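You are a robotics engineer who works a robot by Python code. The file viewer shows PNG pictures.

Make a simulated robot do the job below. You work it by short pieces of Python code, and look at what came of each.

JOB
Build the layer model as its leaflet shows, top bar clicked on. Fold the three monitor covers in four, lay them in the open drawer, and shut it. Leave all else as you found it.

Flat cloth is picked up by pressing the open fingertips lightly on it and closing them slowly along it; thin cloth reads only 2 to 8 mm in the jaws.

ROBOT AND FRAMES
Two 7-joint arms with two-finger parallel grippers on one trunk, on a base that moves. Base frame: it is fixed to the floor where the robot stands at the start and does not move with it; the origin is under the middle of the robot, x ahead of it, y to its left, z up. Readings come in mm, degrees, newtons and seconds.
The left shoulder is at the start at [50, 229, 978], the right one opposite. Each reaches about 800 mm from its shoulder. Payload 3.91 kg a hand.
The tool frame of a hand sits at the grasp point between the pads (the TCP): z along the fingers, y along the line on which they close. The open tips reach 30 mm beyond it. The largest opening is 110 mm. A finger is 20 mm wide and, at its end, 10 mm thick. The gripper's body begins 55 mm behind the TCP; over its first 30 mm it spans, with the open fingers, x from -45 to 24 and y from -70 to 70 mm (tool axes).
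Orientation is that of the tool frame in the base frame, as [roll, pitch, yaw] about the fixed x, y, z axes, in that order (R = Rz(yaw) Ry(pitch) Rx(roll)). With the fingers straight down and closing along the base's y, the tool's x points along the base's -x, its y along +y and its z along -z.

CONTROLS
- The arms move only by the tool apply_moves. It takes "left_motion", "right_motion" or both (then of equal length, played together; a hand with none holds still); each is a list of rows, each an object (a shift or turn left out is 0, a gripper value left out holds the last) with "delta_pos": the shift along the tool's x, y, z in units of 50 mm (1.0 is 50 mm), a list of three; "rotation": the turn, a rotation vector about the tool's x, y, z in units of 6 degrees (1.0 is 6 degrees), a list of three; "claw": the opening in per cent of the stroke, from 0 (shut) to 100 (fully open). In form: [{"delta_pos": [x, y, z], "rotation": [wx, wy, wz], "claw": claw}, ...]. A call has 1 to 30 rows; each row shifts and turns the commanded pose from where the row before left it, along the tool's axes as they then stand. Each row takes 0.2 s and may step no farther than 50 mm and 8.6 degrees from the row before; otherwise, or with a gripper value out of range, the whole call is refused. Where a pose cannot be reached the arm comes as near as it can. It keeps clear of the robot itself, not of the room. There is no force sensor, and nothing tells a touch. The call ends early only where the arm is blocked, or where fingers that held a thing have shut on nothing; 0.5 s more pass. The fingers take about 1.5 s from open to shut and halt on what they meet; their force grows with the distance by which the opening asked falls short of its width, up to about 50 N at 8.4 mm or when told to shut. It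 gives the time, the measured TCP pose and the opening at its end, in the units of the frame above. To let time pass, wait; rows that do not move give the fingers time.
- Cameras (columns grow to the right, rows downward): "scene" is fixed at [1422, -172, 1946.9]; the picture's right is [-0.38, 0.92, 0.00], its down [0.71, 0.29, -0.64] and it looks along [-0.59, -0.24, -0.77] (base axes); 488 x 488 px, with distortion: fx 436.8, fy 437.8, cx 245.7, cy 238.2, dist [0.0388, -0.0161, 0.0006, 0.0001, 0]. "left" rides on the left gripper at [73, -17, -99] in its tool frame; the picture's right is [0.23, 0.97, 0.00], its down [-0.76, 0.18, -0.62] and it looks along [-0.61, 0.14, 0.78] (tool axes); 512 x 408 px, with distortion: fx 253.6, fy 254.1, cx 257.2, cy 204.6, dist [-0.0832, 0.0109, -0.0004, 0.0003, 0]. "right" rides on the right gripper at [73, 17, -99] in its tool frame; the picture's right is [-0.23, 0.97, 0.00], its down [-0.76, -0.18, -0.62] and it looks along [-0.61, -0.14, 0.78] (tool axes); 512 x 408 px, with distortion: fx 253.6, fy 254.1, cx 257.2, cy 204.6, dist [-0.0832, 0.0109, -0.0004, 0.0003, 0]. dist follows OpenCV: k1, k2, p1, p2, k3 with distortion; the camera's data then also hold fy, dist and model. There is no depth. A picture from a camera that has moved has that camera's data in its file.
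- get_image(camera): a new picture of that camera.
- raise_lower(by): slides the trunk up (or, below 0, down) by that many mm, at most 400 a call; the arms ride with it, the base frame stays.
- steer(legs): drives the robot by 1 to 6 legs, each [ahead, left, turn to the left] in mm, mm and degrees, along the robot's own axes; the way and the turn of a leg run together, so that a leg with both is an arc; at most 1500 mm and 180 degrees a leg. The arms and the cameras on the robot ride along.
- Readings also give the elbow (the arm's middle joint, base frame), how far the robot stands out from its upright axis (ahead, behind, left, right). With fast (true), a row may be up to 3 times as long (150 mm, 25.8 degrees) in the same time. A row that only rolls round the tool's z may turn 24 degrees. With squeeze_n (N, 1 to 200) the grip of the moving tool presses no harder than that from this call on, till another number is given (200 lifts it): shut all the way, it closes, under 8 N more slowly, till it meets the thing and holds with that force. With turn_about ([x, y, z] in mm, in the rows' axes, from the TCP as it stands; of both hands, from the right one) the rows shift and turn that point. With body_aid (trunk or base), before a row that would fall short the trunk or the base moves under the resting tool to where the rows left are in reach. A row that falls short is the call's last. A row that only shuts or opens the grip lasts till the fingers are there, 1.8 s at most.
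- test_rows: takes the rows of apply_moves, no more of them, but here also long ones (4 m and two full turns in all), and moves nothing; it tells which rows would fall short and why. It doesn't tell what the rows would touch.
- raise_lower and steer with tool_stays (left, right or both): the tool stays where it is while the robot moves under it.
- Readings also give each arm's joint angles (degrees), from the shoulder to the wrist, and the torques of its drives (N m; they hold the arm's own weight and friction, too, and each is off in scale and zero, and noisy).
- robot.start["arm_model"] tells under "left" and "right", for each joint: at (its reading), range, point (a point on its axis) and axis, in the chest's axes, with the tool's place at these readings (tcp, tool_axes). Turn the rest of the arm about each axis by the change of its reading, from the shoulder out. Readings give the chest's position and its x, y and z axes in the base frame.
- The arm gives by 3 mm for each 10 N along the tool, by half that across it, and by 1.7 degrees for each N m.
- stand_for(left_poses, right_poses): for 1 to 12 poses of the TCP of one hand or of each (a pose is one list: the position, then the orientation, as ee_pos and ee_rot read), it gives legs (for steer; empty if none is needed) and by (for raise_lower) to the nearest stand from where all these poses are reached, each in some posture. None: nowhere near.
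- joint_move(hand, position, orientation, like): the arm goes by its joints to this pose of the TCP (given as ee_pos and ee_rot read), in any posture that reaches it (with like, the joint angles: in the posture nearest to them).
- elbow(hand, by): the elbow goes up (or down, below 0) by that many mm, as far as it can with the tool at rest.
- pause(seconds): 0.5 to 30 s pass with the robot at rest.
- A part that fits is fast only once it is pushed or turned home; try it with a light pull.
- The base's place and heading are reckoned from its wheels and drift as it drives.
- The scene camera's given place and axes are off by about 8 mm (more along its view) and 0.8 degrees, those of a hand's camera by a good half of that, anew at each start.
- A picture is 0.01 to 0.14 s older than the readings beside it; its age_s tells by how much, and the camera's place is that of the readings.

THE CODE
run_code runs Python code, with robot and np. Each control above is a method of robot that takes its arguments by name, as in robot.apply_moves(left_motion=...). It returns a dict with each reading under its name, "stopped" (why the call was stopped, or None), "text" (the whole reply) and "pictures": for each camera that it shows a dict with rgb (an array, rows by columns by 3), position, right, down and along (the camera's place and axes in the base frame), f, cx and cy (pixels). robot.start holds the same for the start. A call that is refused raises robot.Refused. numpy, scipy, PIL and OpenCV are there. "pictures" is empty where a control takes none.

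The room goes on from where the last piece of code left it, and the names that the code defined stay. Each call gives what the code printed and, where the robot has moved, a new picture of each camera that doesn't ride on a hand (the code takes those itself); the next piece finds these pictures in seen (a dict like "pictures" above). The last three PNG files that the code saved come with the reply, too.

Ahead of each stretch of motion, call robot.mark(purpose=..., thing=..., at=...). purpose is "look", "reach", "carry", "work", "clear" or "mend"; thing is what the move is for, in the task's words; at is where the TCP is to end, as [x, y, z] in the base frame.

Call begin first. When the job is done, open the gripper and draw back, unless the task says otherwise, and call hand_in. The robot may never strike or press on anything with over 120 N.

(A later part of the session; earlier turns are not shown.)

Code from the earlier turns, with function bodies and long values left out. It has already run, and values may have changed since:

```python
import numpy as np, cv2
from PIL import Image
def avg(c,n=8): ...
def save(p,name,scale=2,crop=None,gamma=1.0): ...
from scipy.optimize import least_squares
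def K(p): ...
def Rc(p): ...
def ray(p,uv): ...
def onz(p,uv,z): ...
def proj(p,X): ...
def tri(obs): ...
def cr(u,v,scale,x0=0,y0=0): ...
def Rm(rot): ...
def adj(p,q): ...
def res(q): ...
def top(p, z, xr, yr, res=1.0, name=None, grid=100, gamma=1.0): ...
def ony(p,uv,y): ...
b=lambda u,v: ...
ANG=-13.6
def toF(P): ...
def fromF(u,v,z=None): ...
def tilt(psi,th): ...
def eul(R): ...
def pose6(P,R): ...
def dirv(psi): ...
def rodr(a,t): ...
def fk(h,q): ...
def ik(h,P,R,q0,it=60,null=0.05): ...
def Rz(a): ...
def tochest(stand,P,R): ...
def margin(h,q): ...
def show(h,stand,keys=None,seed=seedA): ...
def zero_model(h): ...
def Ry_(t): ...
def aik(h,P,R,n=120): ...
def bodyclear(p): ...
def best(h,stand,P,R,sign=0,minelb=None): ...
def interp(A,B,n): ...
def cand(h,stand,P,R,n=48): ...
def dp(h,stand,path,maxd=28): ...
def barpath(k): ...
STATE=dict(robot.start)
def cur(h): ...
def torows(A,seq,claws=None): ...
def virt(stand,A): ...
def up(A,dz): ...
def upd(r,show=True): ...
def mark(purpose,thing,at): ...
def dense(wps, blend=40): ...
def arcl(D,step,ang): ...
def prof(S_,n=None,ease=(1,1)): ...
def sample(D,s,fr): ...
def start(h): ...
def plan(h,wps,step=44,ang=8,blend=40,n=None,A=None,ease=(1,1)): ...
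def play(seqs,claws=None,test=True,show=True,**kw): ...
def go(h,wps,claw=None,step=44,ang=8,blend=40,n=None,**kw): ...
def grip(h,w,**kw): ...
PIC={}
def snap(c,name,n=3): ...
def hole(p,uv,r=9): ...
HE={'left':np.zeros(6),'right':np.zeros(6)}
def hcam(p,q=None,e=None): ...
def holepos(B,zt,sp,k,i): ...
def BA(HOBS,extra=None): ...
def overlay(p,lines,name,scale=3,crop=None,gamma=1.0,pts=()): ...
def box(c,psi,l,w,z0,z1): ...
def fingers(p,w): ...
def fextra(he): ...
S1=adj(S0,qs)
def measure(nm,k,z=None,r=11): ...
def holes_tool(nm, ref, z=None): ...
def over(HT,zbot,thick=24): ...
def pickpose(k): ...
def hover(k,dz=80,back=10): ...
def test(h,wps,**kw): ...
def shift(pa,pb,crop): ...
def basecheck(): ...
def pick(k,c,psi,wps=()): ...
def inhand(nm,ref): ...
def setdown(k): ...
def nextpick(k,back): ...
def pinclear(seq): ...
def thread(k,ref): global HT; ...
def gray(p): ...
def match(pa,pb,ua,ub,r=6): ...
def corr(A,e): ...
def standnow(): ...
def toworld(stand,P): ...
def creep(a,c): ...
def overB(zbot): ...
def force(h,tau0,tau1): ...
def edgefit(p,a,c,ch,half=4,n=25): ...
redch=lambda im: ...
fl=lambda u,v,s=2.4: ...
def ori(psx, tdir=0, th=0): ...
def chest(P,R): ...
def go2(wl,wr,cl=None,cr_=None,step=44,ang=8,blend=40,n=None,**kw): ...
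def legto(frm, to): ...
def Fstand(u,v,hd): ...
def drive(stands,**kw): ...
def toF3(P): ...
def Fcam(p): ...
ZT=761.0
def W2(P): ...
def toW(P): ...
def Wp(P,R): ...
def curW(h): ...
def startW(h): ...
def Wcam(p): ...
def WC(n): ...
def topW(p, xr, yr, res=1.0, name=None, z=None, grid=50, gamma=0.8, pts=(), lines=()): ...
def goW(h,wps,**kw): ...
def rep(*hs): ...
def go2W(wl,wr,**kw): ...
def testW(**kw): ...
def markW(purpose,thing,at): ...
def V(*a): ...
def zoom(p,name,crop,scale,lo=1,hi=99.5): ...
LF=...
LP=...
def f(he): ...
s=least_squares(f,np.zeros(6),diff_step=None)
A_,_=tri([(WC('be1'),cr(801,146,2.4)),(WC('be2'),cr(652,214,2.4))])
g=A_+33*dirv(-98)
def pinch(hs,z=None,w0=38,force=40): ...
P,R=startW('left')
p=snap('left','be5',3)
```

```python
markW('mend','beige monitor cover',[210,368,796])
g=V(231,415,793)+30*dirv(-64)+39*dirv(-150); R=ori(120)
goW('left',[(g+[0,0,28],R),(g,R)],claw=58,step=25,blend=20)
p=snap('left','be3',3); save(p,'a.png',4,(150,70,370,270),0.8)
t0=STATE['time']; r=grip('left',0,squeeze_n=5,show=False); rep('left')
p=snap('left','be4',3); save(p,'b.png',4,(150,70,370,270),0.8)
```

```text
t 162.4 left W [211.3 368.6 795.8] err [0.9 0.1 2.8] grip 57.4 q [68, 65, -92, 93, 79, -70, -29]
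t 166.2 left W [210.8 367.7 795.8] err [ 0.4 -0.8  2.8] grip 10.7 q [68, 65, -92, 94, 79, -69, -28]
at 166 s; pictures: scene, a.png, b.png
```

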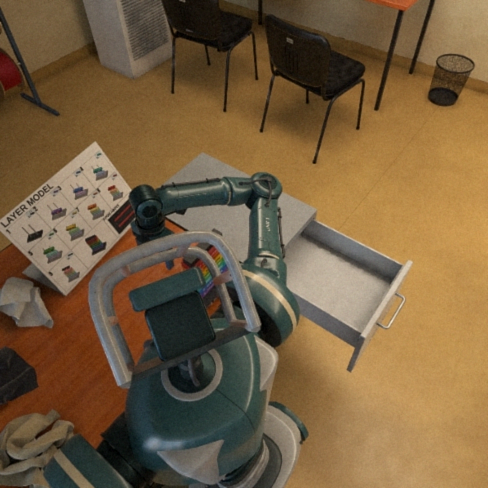

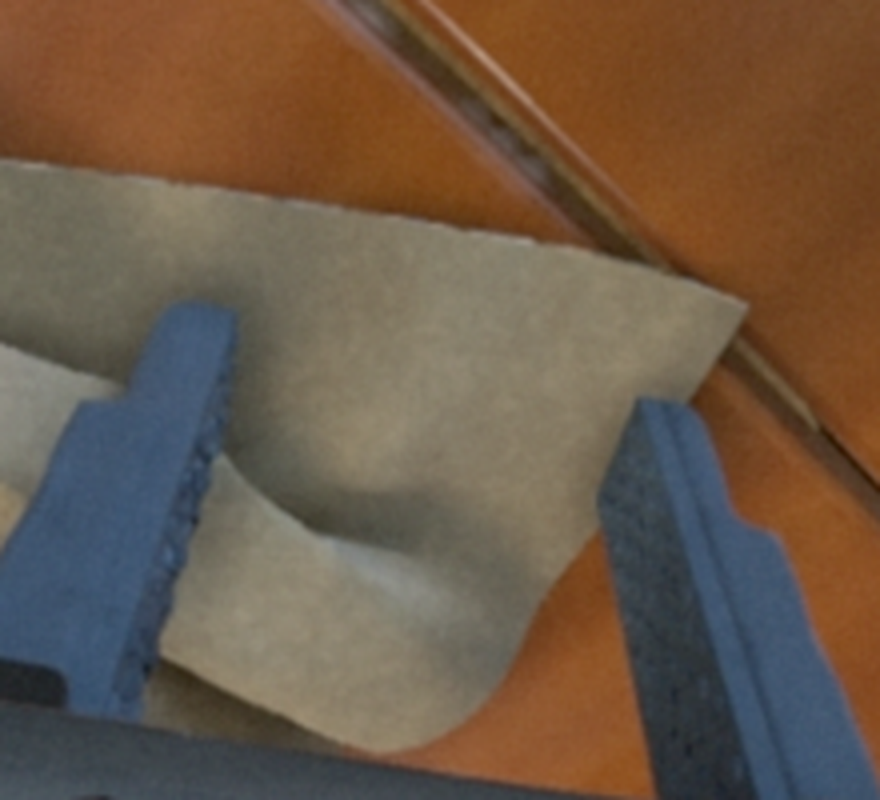

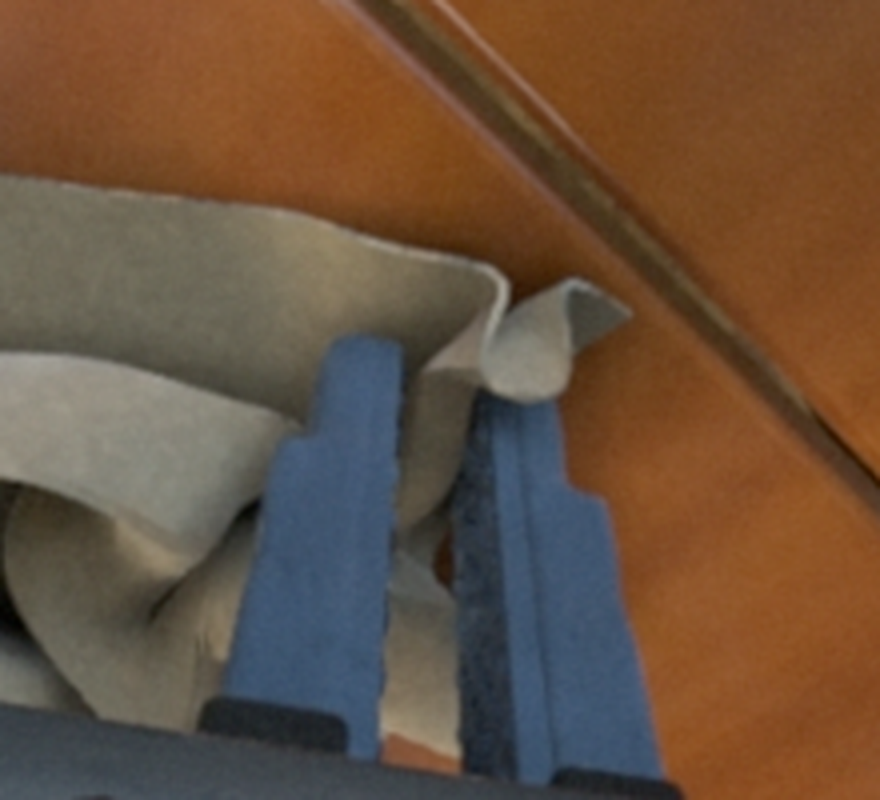

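```python
P,R=startW('left')
play({'left':[Wp(P+[0,0,2],R),Wp(P+[0,0,3],R)]},{'left':0},test=False,show=False,squeeze_n=12); rep('left')
p=snap('left','be4',3); save(p,'a.png',4,(150,70,370,270),0.8)
markW('carry','beige monitor cover',[150,100,1250])
goW('left',[(P+[0,0,60],R)],step=25)
p=snap('left','be5',3); save(p,'b.png',2,None,0.8)
```

```text
t 167.4 left W [211.  368.7 796.2] err [0.7 0.2 0.2] grip 2.6 q [68, 65, -91, 94, 79, -70, -28]
t 168.7 left W [210.7 368.8 852.4] err [ 0.3  0.3 -0.6] grip 2.6 q [73, 68, -88, 99, 82, -77, -28]
at 169 s; pictures: scene, a.png, b.png
```

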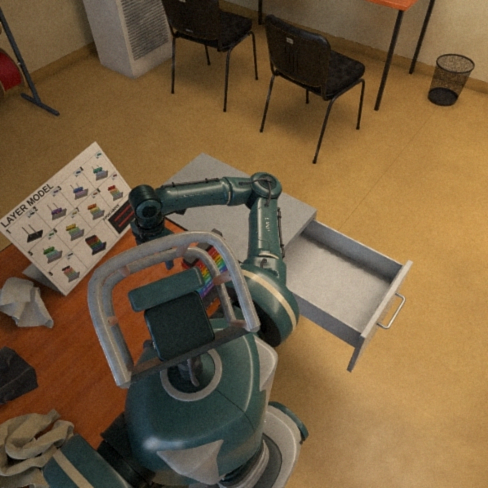

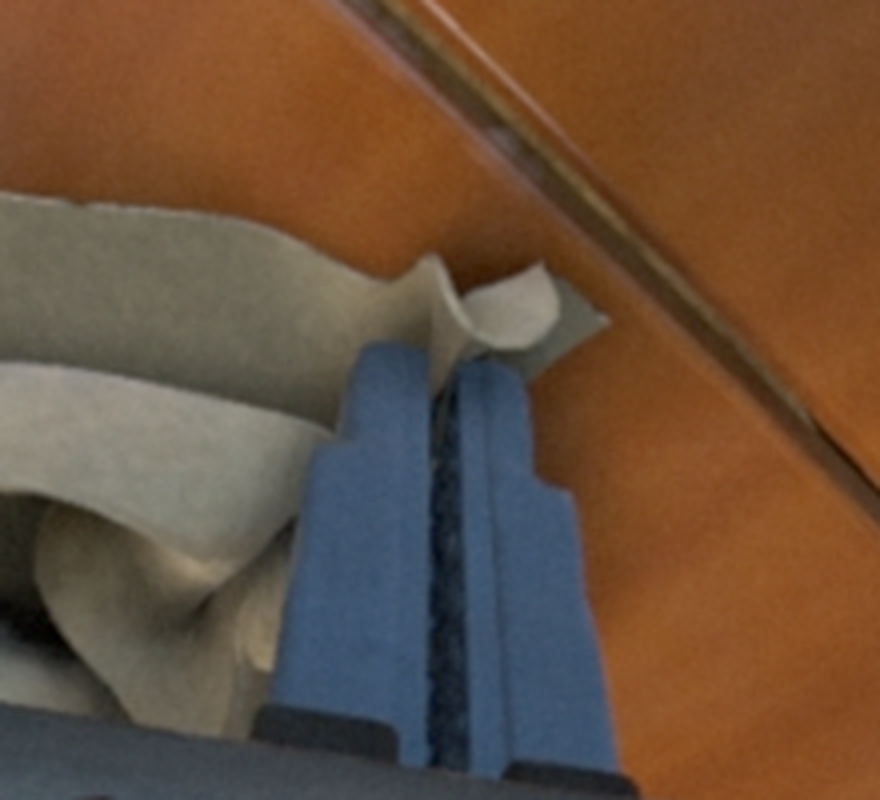

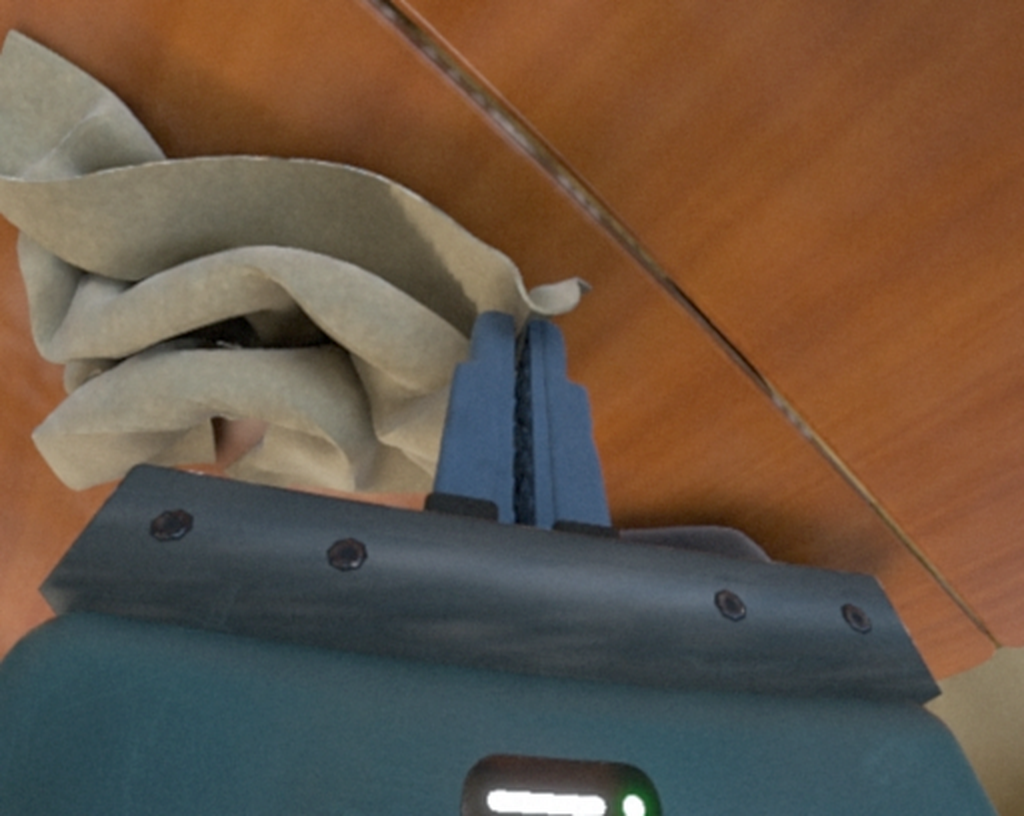

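```python
def axes(z,x):
    z=np.array(z,float); z/=np.linalg.norm(z); x=np.array(x,float); x=x-z*(x@z); x/=np.linalg.norm(x); return np.stack([x,np.cross(z,x),z],1)
def bestW(h,P,R,sign=-1):
    sc,q,El,W=best(h,standnow(),*Wp(P,R),sign=sign); return round(float(sc)),None if q is None else q.round().astype(int).tolist()
for z in (1230,1280):
  for td,th in ((0,0),(-90,30),(-45,35),(0,35),(-45,50)):
    L1=(V(170,60,z),ori(180,td,th)); print(z,td,th,bestW('left',*L1),testW(left=[(V(190,300,1000),ori(140)),L1])[:90])
for nm,R in (('x up',tilt(90,90)),('x up 70',tilt(90,70)),('60deg',tilt(60,80)),('x down',axes([0,1,0],[0,0,-1])),('x down 45',ori(-90,90,45))):
    R1_=(V(150,-170,1080),R); print(nm,bestW('right',*R1_),testW(right=[R1_])[:120])
print(curW('right'))
```

```text
1230 0 0 (22, [144, 19, -114, 87, 140, -93, 59]) every row is in reach
1230 -90 30 (33, [122, 38, -86, 98, 131, -82, 67]) every row is in reach
1230 -45 35 (31, [115, 39, -71, 113, 102, -84, 81]) every row is in reach
1230 0 35 (29, [140, 28, -97, 112, 103, -86, 83]) every row is in reach
1230 -45 50 (21, [88, 34, -42, 123, 81, -93, 84]) every row is in reach
1280 0 0 (16, [150, 14, -117, 77, 147, -99, 53]) every row is in reach
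1280 -90 30 (28, [126, 35, -85, 89, 135, -87, 66]) every row is in reach
1280 -45 35 (36, [132, 38, -85, 105, 115, -79, 75]) every row is in reach
1280 0 35 (25, [144, 27, -94, 104, 107, -90, 77]) every row is in reach
1280 -45 50 (28, [105, 39, -53, 116, 91, -86, 83]) every row is in reach
x up (29, [16, 47, -6, 115, 134, -69, 120]) every row is in reach
x up 70 (27, [42, 69, -35, 117, 137, -61, 121]) every row is in reach
60deg (7, [61, 89, -70, 137, 152, -13, 109]) right hand would fall short: row 1 (row 1: joint 4 at its end (1 is at the shoulder); short by 44.0 mm and 99.0 degrees;
x down (29, [16, 47, -6, 115, 134, -69, -60]) every row is in reach
x down 45 (25, [120, 68, -113, 119, 136, -59, -52]) every row is in reach
(array([ 147.5, -233.3, 1050.9]), array([[-0., -1., -0.],
       [-1.,  0., -0.],
       [ 0.,  0., -1.]]))
at 169 s; pictures: scene
```

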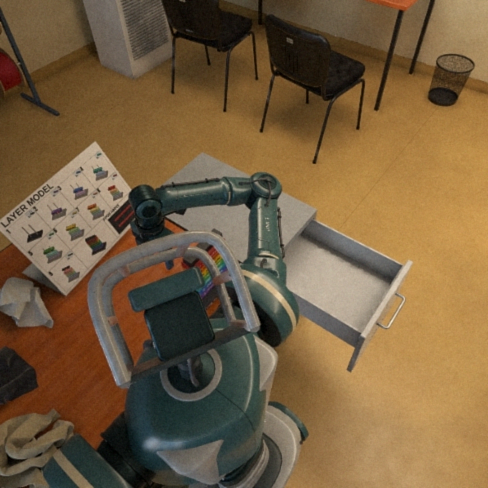

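```python
L1=(V(160,80,1250),ori(180,-90,20)); R1_=(V(150,-190,1070),ori(-90,90,55))
go2W([(V(180,320,1050),ori(140)),L1],[R1_],cr_=50,blend=100,step=40)
robot.pause(seconds=1)
pr=snap('right','h1r',4); pl=snap('left','h1l',4)
def saveflip(p,name,s=2,gamma=0.8):
    a=(255*(p['rgb'][::-1,::-1]/255.)**gamma).astype(np.uint8); Image.fromarray(a).resize((int(512*s),int(408*s)),Image.LANCZOS).save(name)
saveflip(pr,'a.png'); saveflip(pl,'b.png'); save(snap('scene','s',6),'c.png',3,(0,180,300,488))
```

```text
t 172.2 left W [ 160.6   80.  1249.3] err [ 0.6  0.  -0.7] grip 2.6 q [115, 33, -70, 94, 122, -101, 74]
t 172.2 right W [ 150.3 -189.9 1070.2] err [0.3 0.1 0.2] grip 50.3 q [68, 74, -60, 117, 132, -65, -54]
at 176 s; pictures: scene, a.png, b.png, c.png
```

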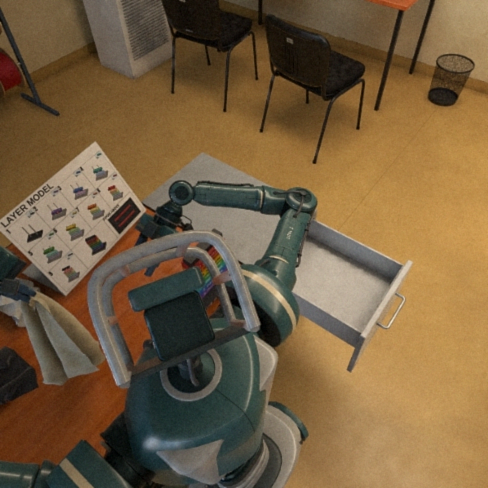

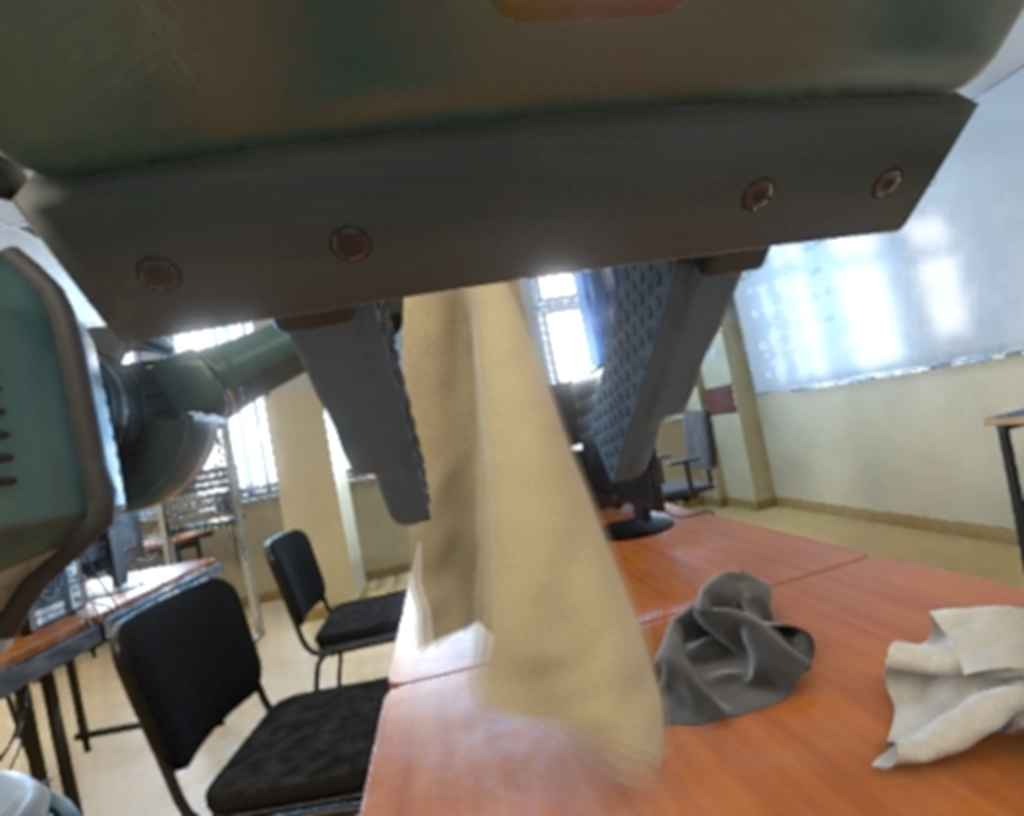

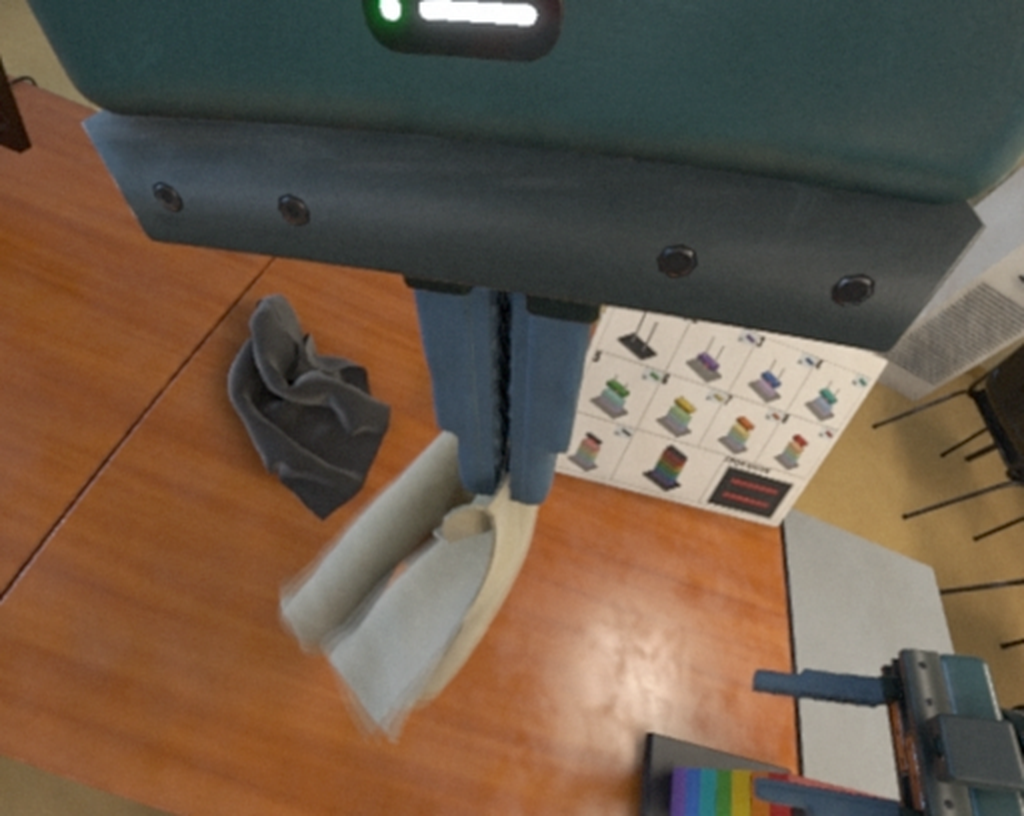

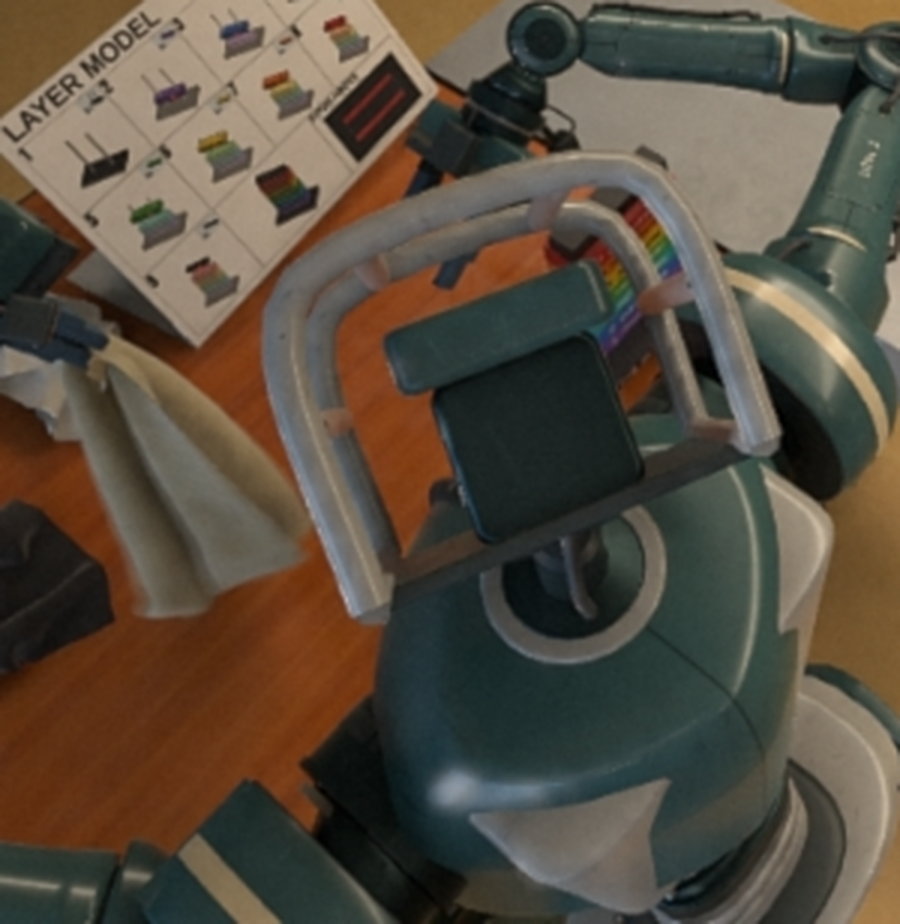

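```python
robot.pause(seconds=4)
pr=snap('right','h1r',1); pl=snap('left','h1l',1); ps=snap('scene','h1s',1)
def zoomf(p,name,crop,scale,gamma=0.8):
    a=p['rgb'][::-1,::-1][crop[1]:crop[3],crop[0]:crop[2]]; a=(255*(a/255.)**gamma).astype(np.uint8)
    Image.fromarray(a).resize((int(a.shape[1]*scale),int(a.shape[0]*scale)),Image.LANCZOS).save(name)
zoomf(pr,'a.png',(160,130,380,408),4,1.1); zoomf(pl,'b.png',(110,190,310,400),5); zoom(ps,'c.png',(0,270,125,400),8)
```

```text
at 182 s; pictures: scene, a.png, b.png, c.png
```

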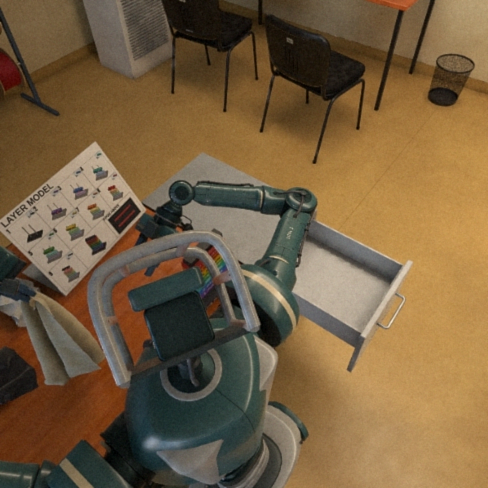

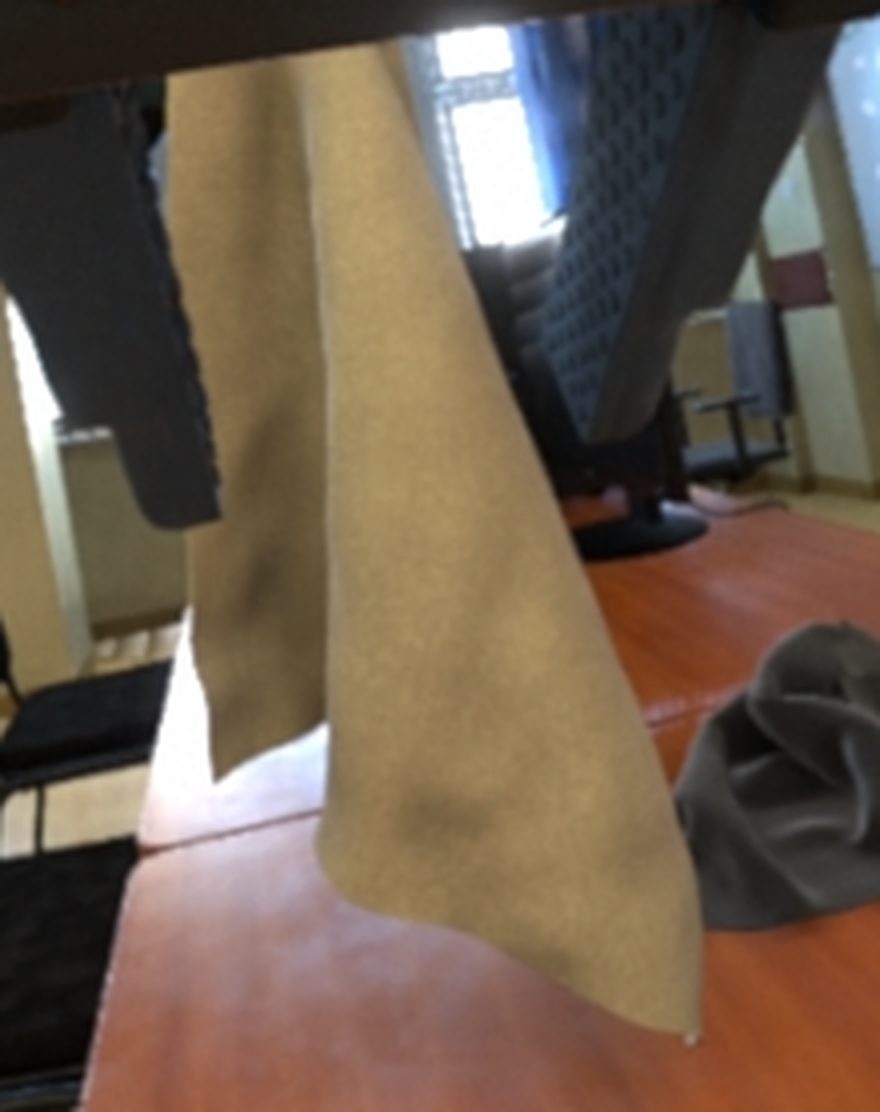

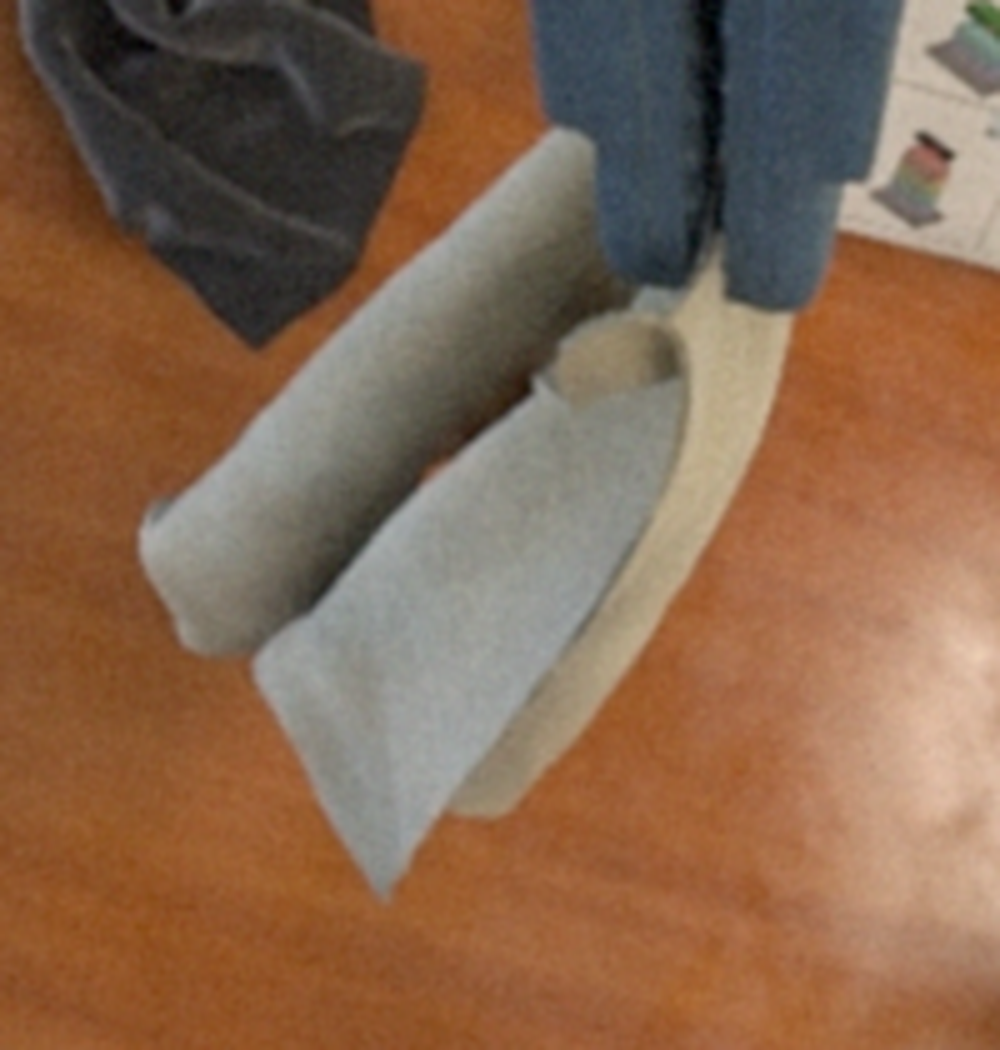

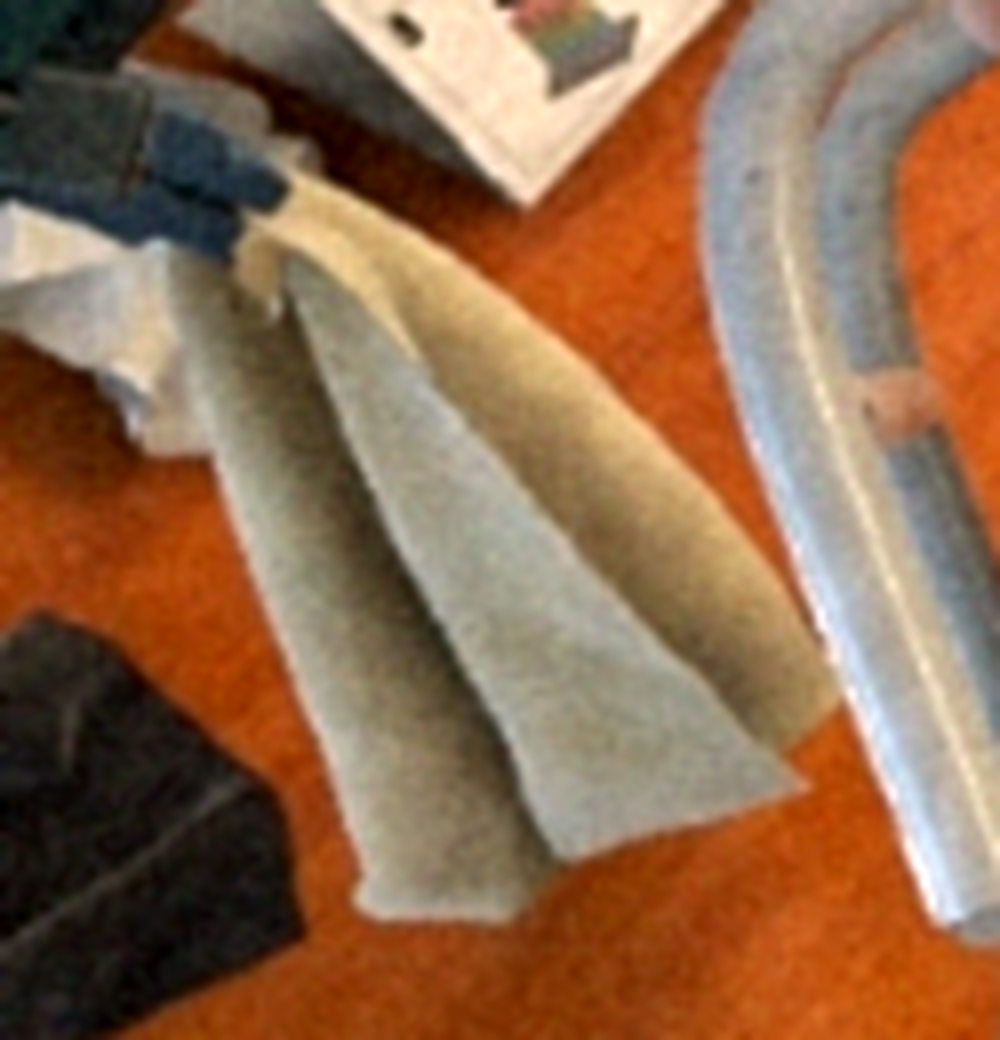

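```python
bl,br=WC('b_l'),WC('b_r')
P,R=curW('left'); Pr,Rr=curW('right')
SP=[(tri([(br,cr(217,370,2)),(bl,cr(760,449,2))])[0],cr(460,1130,7,0,135)),
    (onz(bl,cr(521,532,4.2,235,0),765),cr(188,634,5,0,260)),
    (onz(br,cr(489,81,2),777),cr(395,1040,6,135,140)),(onz(br,cr(363,118,2),777),cr(240,935,6,135,140)),
    (P+R@V(0,-6,29),cr(278,198,8,0,270)),(Pr+Rr@V(0,30,29),cr(443,281,3,0,180))]
# first guess: the same camera seen from the true desk frame
SW0=dict(S1); Q=Rz(ANG-90).T; o=np.append(fromF(510,5),0); SW0['position']=Q@(S1['position']-o)
for k in ('right','down','along'): SW0[k]=Q@S1[k]
for X,uv in SP: print(X,proj(SW0,X)[0]-uv)
s=least_squares(lambda q:np.concatenate([(proj(adj(SW0,q),X)[0]-uv)/0.8 for X,uv in SP]+[q[:2]/0.4,q[2:3]/1.5,q[3:5]/25,q[5:]/5]),np.zeros(6)); print(s.x,s.fun)
SW=adj(SW0,s.x)
def SC(n): return dict(SW,rgb=PIC[n]['rgb'])
def ff(u,v,s,x0=0,y0=0): a,c=cr(u,v,s,x0,y0); return (511-a,407-c)
oL=(WC('h1l'),ff(385,898,5,110,190)); oR=(WC('h1r'),ff(217,783,4,160,130)); oS=(SW,cr(808,787,8,0,270))
print(tri([oL,oR]),tri([oL,oS]),tri([oL,oR,oS]),sep='\n')
print('fold',tri([(WC('h1l'),ff(255,665,5,110,190)),(SW,cr(565,862,8,0,270))]))
print('flute',tri([(WC('h1l'),ff(480,815,5,110,190)),(WC('h1r'),ff(330,870,4,160,130))]))
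print('low',onz(WC('h1r'),ff(692,1043,4,160,130),790))
```

```text
[464.1 -71.2 758.8] [-1.2  3.6]
[283.8 164.5 765. ] [-0.3  6.7]
[  69.4 -273.2  777. ] [0.4 1. ]
[ 178.4 -273.5  777. ] [-0.5  0.6]
[ 160.6   64.5 1224. ] [-3.9  5.5]
[ 120.4 -166.1 1053.5] [-0.5  4.9]
[ -0.6   0.1   0.8 -11.4  12.3   5.3] [ 0.5 -0.1  0.2  1.3  0.3 -1.  -0.2 -1.6 -1.1 -1.2  0.8  2.3 -1.4  0.4  0.5 -0.5  0.5  1.1]
(array([ 93.8,  48.7, 925.6]), [array([-0.3,  1.2]), array([ 1.1, -0.3])])
(array([ 92.1,  50.3, 939.8]), [array([0.1, 0. ]), array([ 0., -0.])])
(array([ 95.3,  48.5, 927.3]), [array([-0.9,  2.2]), array([0.3, 1.1]), array([1. , 0.8])])
fold (array([138.7, 107. , 929. ]), [array([0.2, 0.1]), array([ 0.1, -0.1])])
flute (array([125.1,  25. , 897.6]), [array([-0.5,  2. ]), array([ 2.1, -0.8])])
low [244.4  42.3 790. ]
at 182 s; pictures: none, as the robot has not moved
```

```python
Bc=V(94,48.5,926); az=58; Rg=ori(az+180,az,52)
tip=Bc+38*dirv(52.6)+[2,1,12]; G=(tip-30*Rg[:,2],Rg); pre=(G[0]-75*dirv(az)+[0,0,5],Rg)
print(bestW('right',*pre),bestW('right',*G),testW(right=[pre,G]))
```

```text
(-4, [136, -1, -150, 148, -17, -50, 153]) (10, [124, 4, -136, 134, 3, -41, 130]) right hand would fall short: row 1 (row 1: joint 4 at its end (1 is at the shoulder); short by 77.0 mm and 10.0 degrees; another posture of the arm reaches the last pose; with body_aid the robot looks for a place from which the rows are in reach)
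at 182 s; pictures: scene
```

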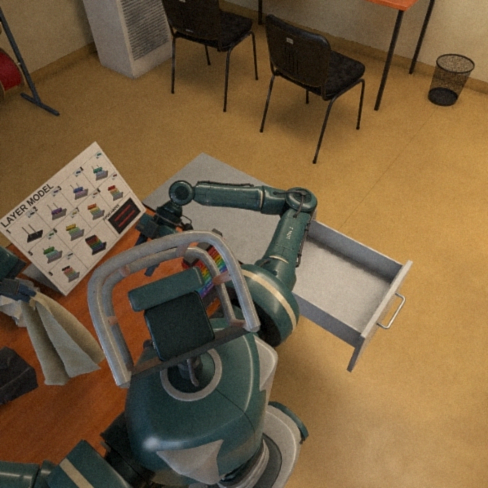

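```python
L2=(V(250,80,1250),Rz(22)@L1[1])
ax0=V(160,70,0); Bp=V(250,70,0)+Rz(22)@(Bc-ax0); az=78; Rg=ori(az+180,az,52)
tip=Bp+38*dirv(75)+[2,1,12]; G=(tip-30*Rg[:,2],Rg); pre=(G[0]-90*dirv(az)+[0,0,5],Rg)
print(Bp,bestW('right',*pre),bestW('right',*G),testW(right=[pre,G]))
markW('reach','beige monitor cover',G[0])
go2W([L2],[pre],cr_=40,n=12)
robot.pause(seconds=2)
pr=snap('right','h2r',1); pl=snap('left','h2l',1); ps=snap('scene','h2s',1)
saveflip(pr,'a.png',2,1.0); saveflip(pl,'b.png'); zoom(ps,'c.png',(0,230,125,400),6)
```

```text
[196.9  25.3 926. ] (25, [102, 47, -119, 119, 111, -18, -27]) (34, [96, 32, -111, 110, 90, -19, -2]) every row is in reach
t 185.1 left W [ 250.3   80.  1248.6] err [ 0.3  0.  -1.4] grip 2.6 q [116, 28, -77, 78, 113, -99, 82]
t 185.1 right W [185.9 -48.4 961.2] err [ 0.8 -0.3 -0.3] grip 40.3 q [67, 51, -77, 118, 90, -42, -20]
at 188 s; pictures: scene, a.png, b.png, c.png
```

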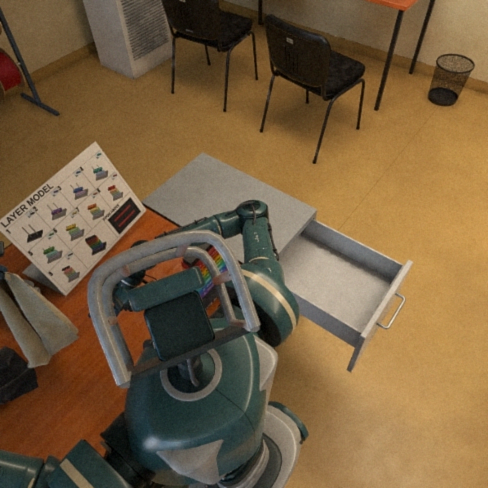

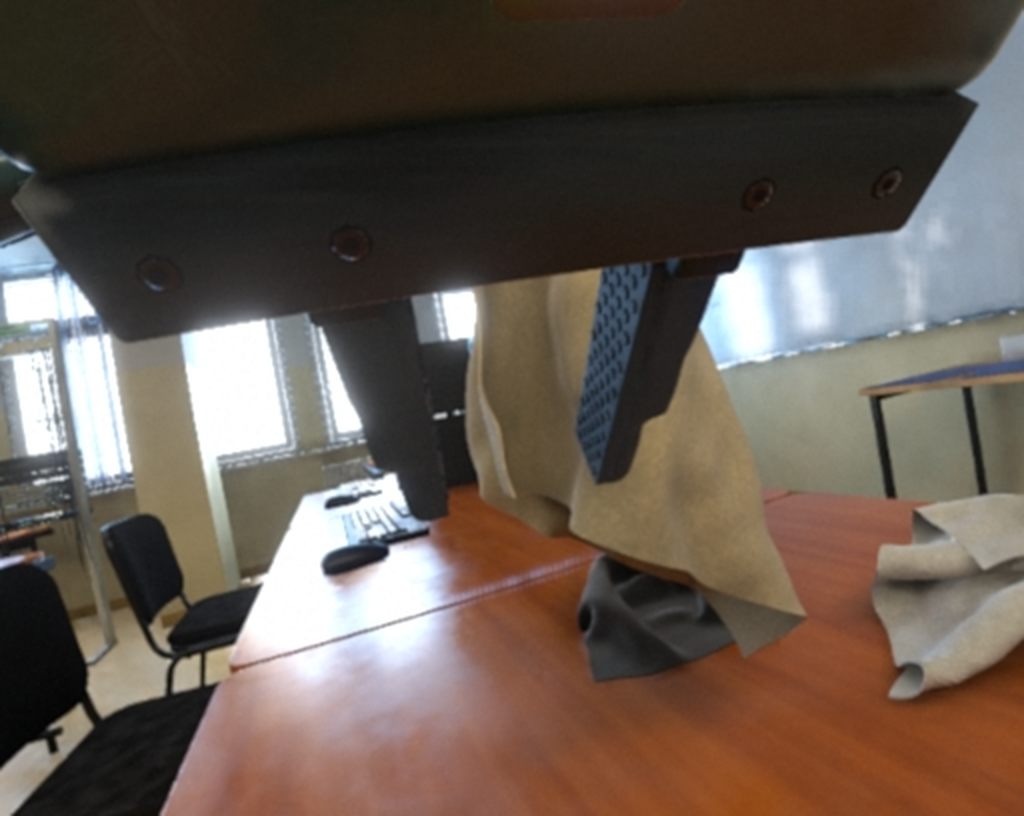

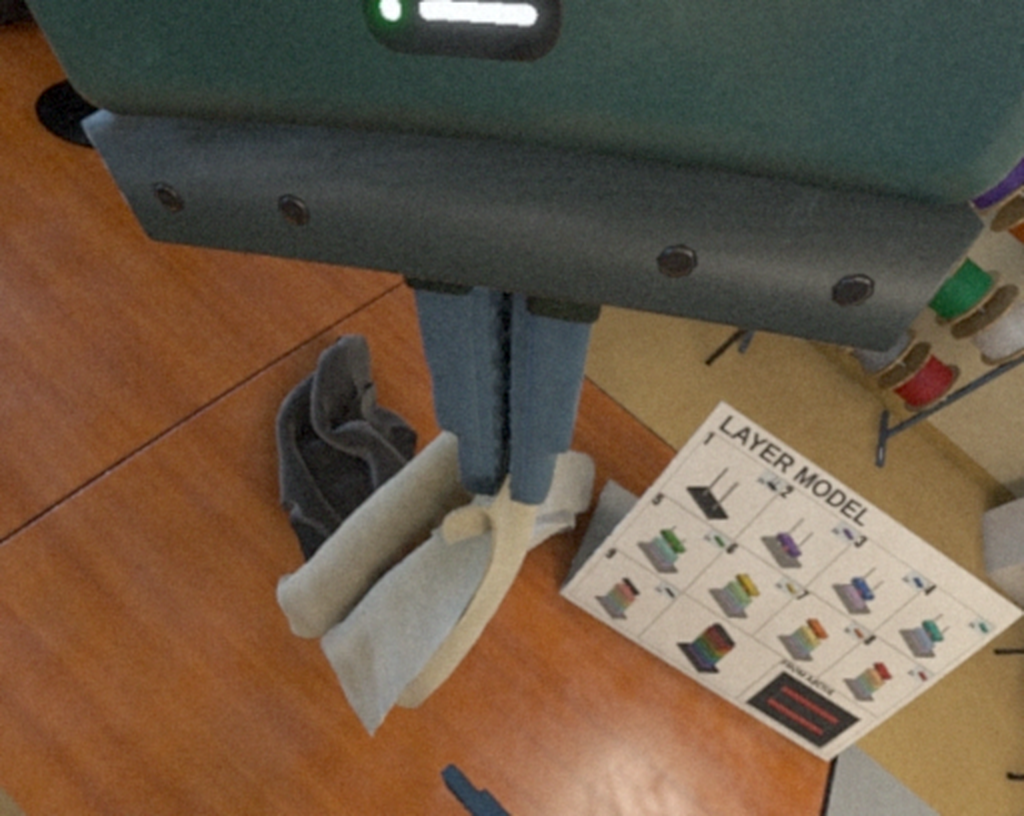

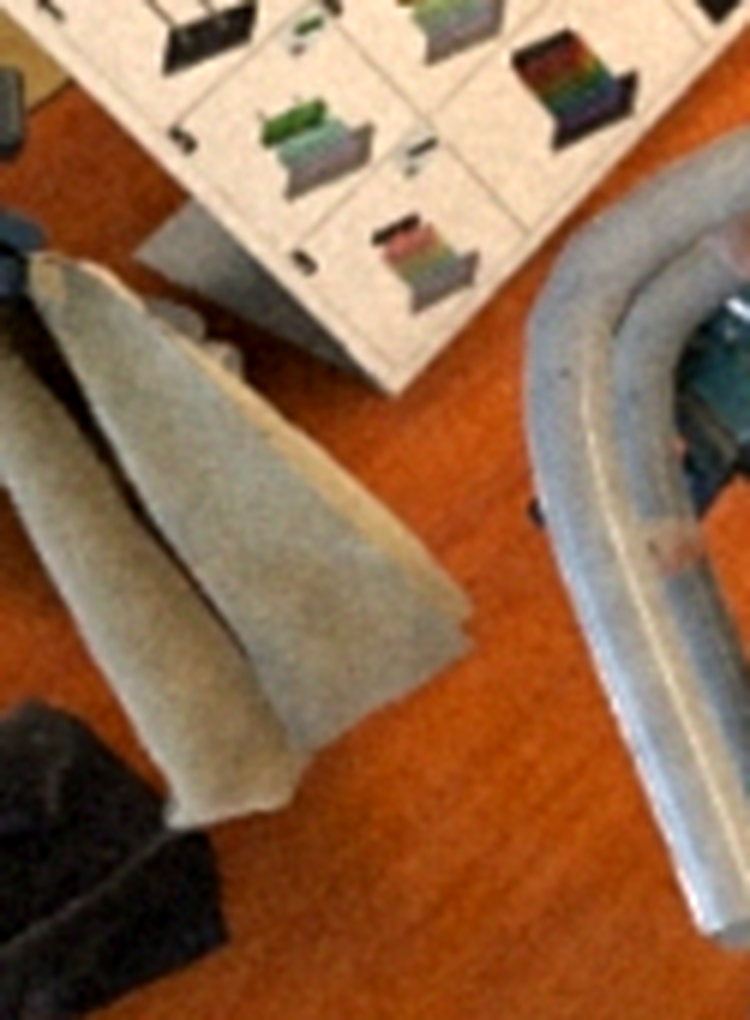

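```python
def track(p0,p1,uv,r=8,s=14):
    ga,gb=gray(p0),gray(p1)
    T=cv2.getRectSubPix(ga,(2*r+1,2*r+1),tuple(map(float,uv))); I=cv2.getRectSubPix(gb,(2*(r+s)+1,2*(r+s)+1),tuple(map(float,uv)))
    m=cv2.matchTemplate(I,T,cv2.TM_CCOEFF_NORMED); _,mx,_,loc=cv2.minMaxLoc(m); return np.array(uv)+np.array(loc)-s,mx
uL=ff(372,736,2); uR=ff(515,498,2)
print(tri([(WC('h2l'),uL),(WC('h2r'),uR)]),tri([(WC('h2l'),uL),(SW,cr(473,648,6,0,230))]))
print('fold',tri([(WC('h2l'),ff(322,640,2)),(WC('h2r'),ff(482,495,2))]),'low',tri([(WC('h2r'),ff(746,657,2)),(WC('h1r'),ff(692,1043,4,160,130))]))
Xs=[]
for i in range(5):
    pl=snap('left','t_l',1); pr=snap('right','t_r',1)
    a,m1=track(PIC['h2l'],pl,uL); c,m2=track(PIC['h2r'],pr,uR); X,e=tri([(WC('t_l'),a),(WC('t_r'),c)]); Xs.append(X); print(STATE['time'],X,round(m1,2),round(m2,2))
```

```text
(array([202.9,  25.5, 926.2]), [array([-2.2,  1.6]), array([ 4.2, -1.2])]) (array([198.8,  28.7, 939.5]), [array([0.4, 0.4]), array([ 0.2, -0.2])])
fold (array([219.1, 100.2, 918.4]), [array([ 3.2, -2.3]), array([-4.8,  1.5])]) low (array([ 195. , -107.6,  913.9]), [array([-12. , -18.2]), array([3.1, 7.4])])
185.1 [202.5  25.7 926.4] 0.98 0.98
185.1 [202.5  25.7 926.4] 0.98 0.98
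185.1 [202.5  25.7 926.4] 0.98 0.97
185.1 [202.5  25.7 926.4] 0.98 0.98
185.1 [202.5  25.7 926.4] 0.98 0.98
at 188 s; pictures: none, as the robot has not moved
```

```python
def onray(p,uv,X): d=ray(p,uv); return p['position']+d*((X-p['position'])@d)
Bc=onray(WC('h2r'),uR,Xs[0]); print(Bc)
tip=Bc+38*dirv(80)+[0,0,12]; G=(tip-30*Rg[:,2],Rg)
goW('right',[G],step=25,claw=38)
pr=snap('right','h3r',1); pl=snap('left','h3l',1)
saveflip(pr,'a.png',2,1.0); zoomf(pl,'b.png',(110,200,310,408),4)
```

```text
[206.2  24.5 926.5]
t 189.3 right W [208.9  38.3 956.4] err [ 1.  -0.5 -0.6] grip 37.4 q [70, 34, -81, 109, 80, -42, -8]
at 189 s; pictures: scene, a.png, b.png
```

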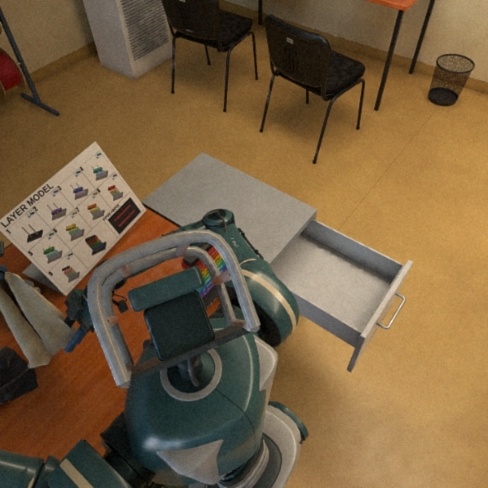

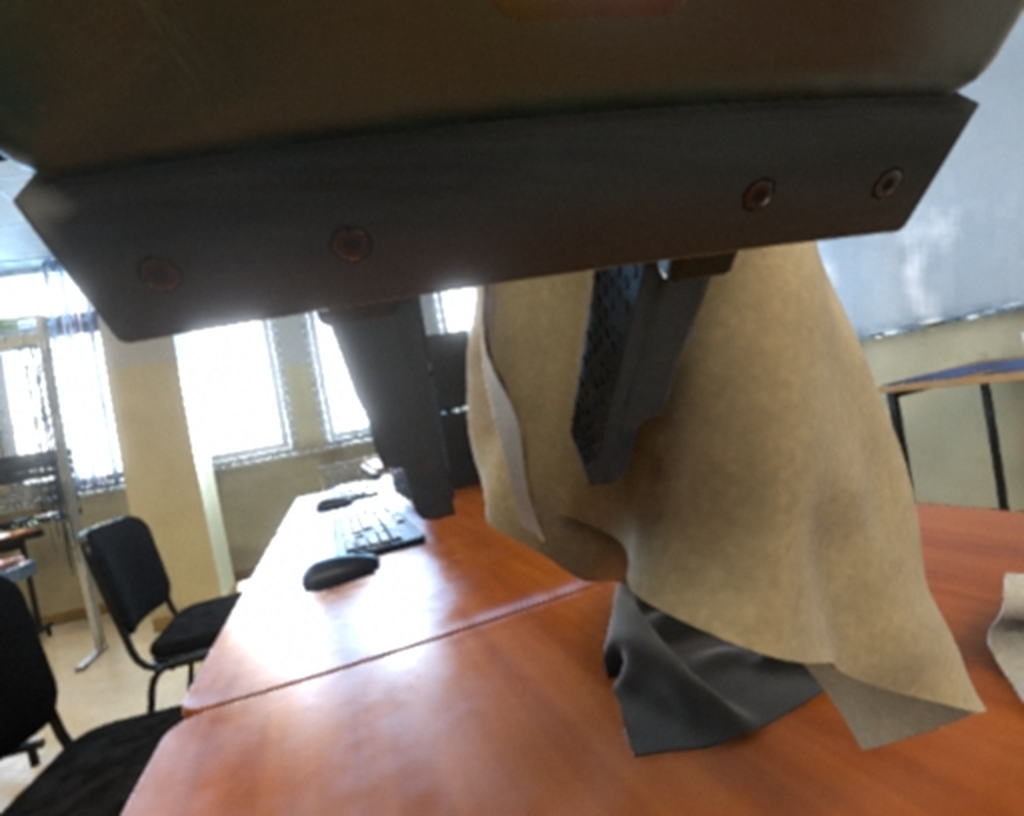

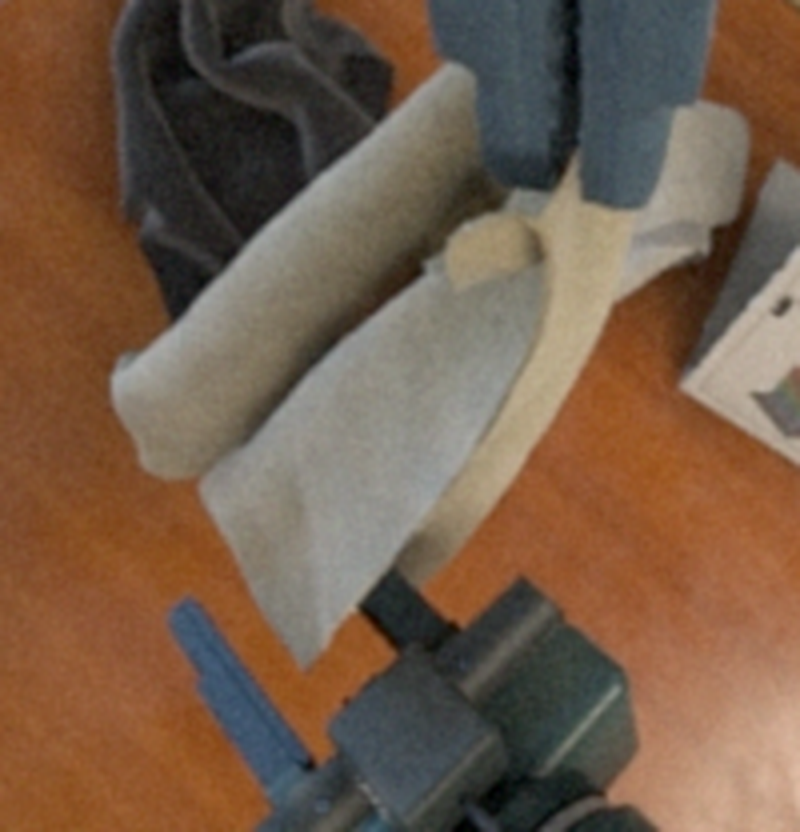

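```python
r=grip('right',0,squeeze_n=6,show=False); rep('right')
pr=snap('right','h3r',1); pl=snap('left','h3l',1)
zoomf(pr,'a.png',(160,120,380,330),4,0.8); zoomf(pl,'b.png',(110,200,310,408),4)
```

```text
t 191.7 right W [209.   38.2 956.4] err [ 1.1 -0.6 -0.6] grip 2.2 q [70, 34, -81, 109, 80, -42, -8]
at 192 s; pictures: scene, a.png, b.png
```

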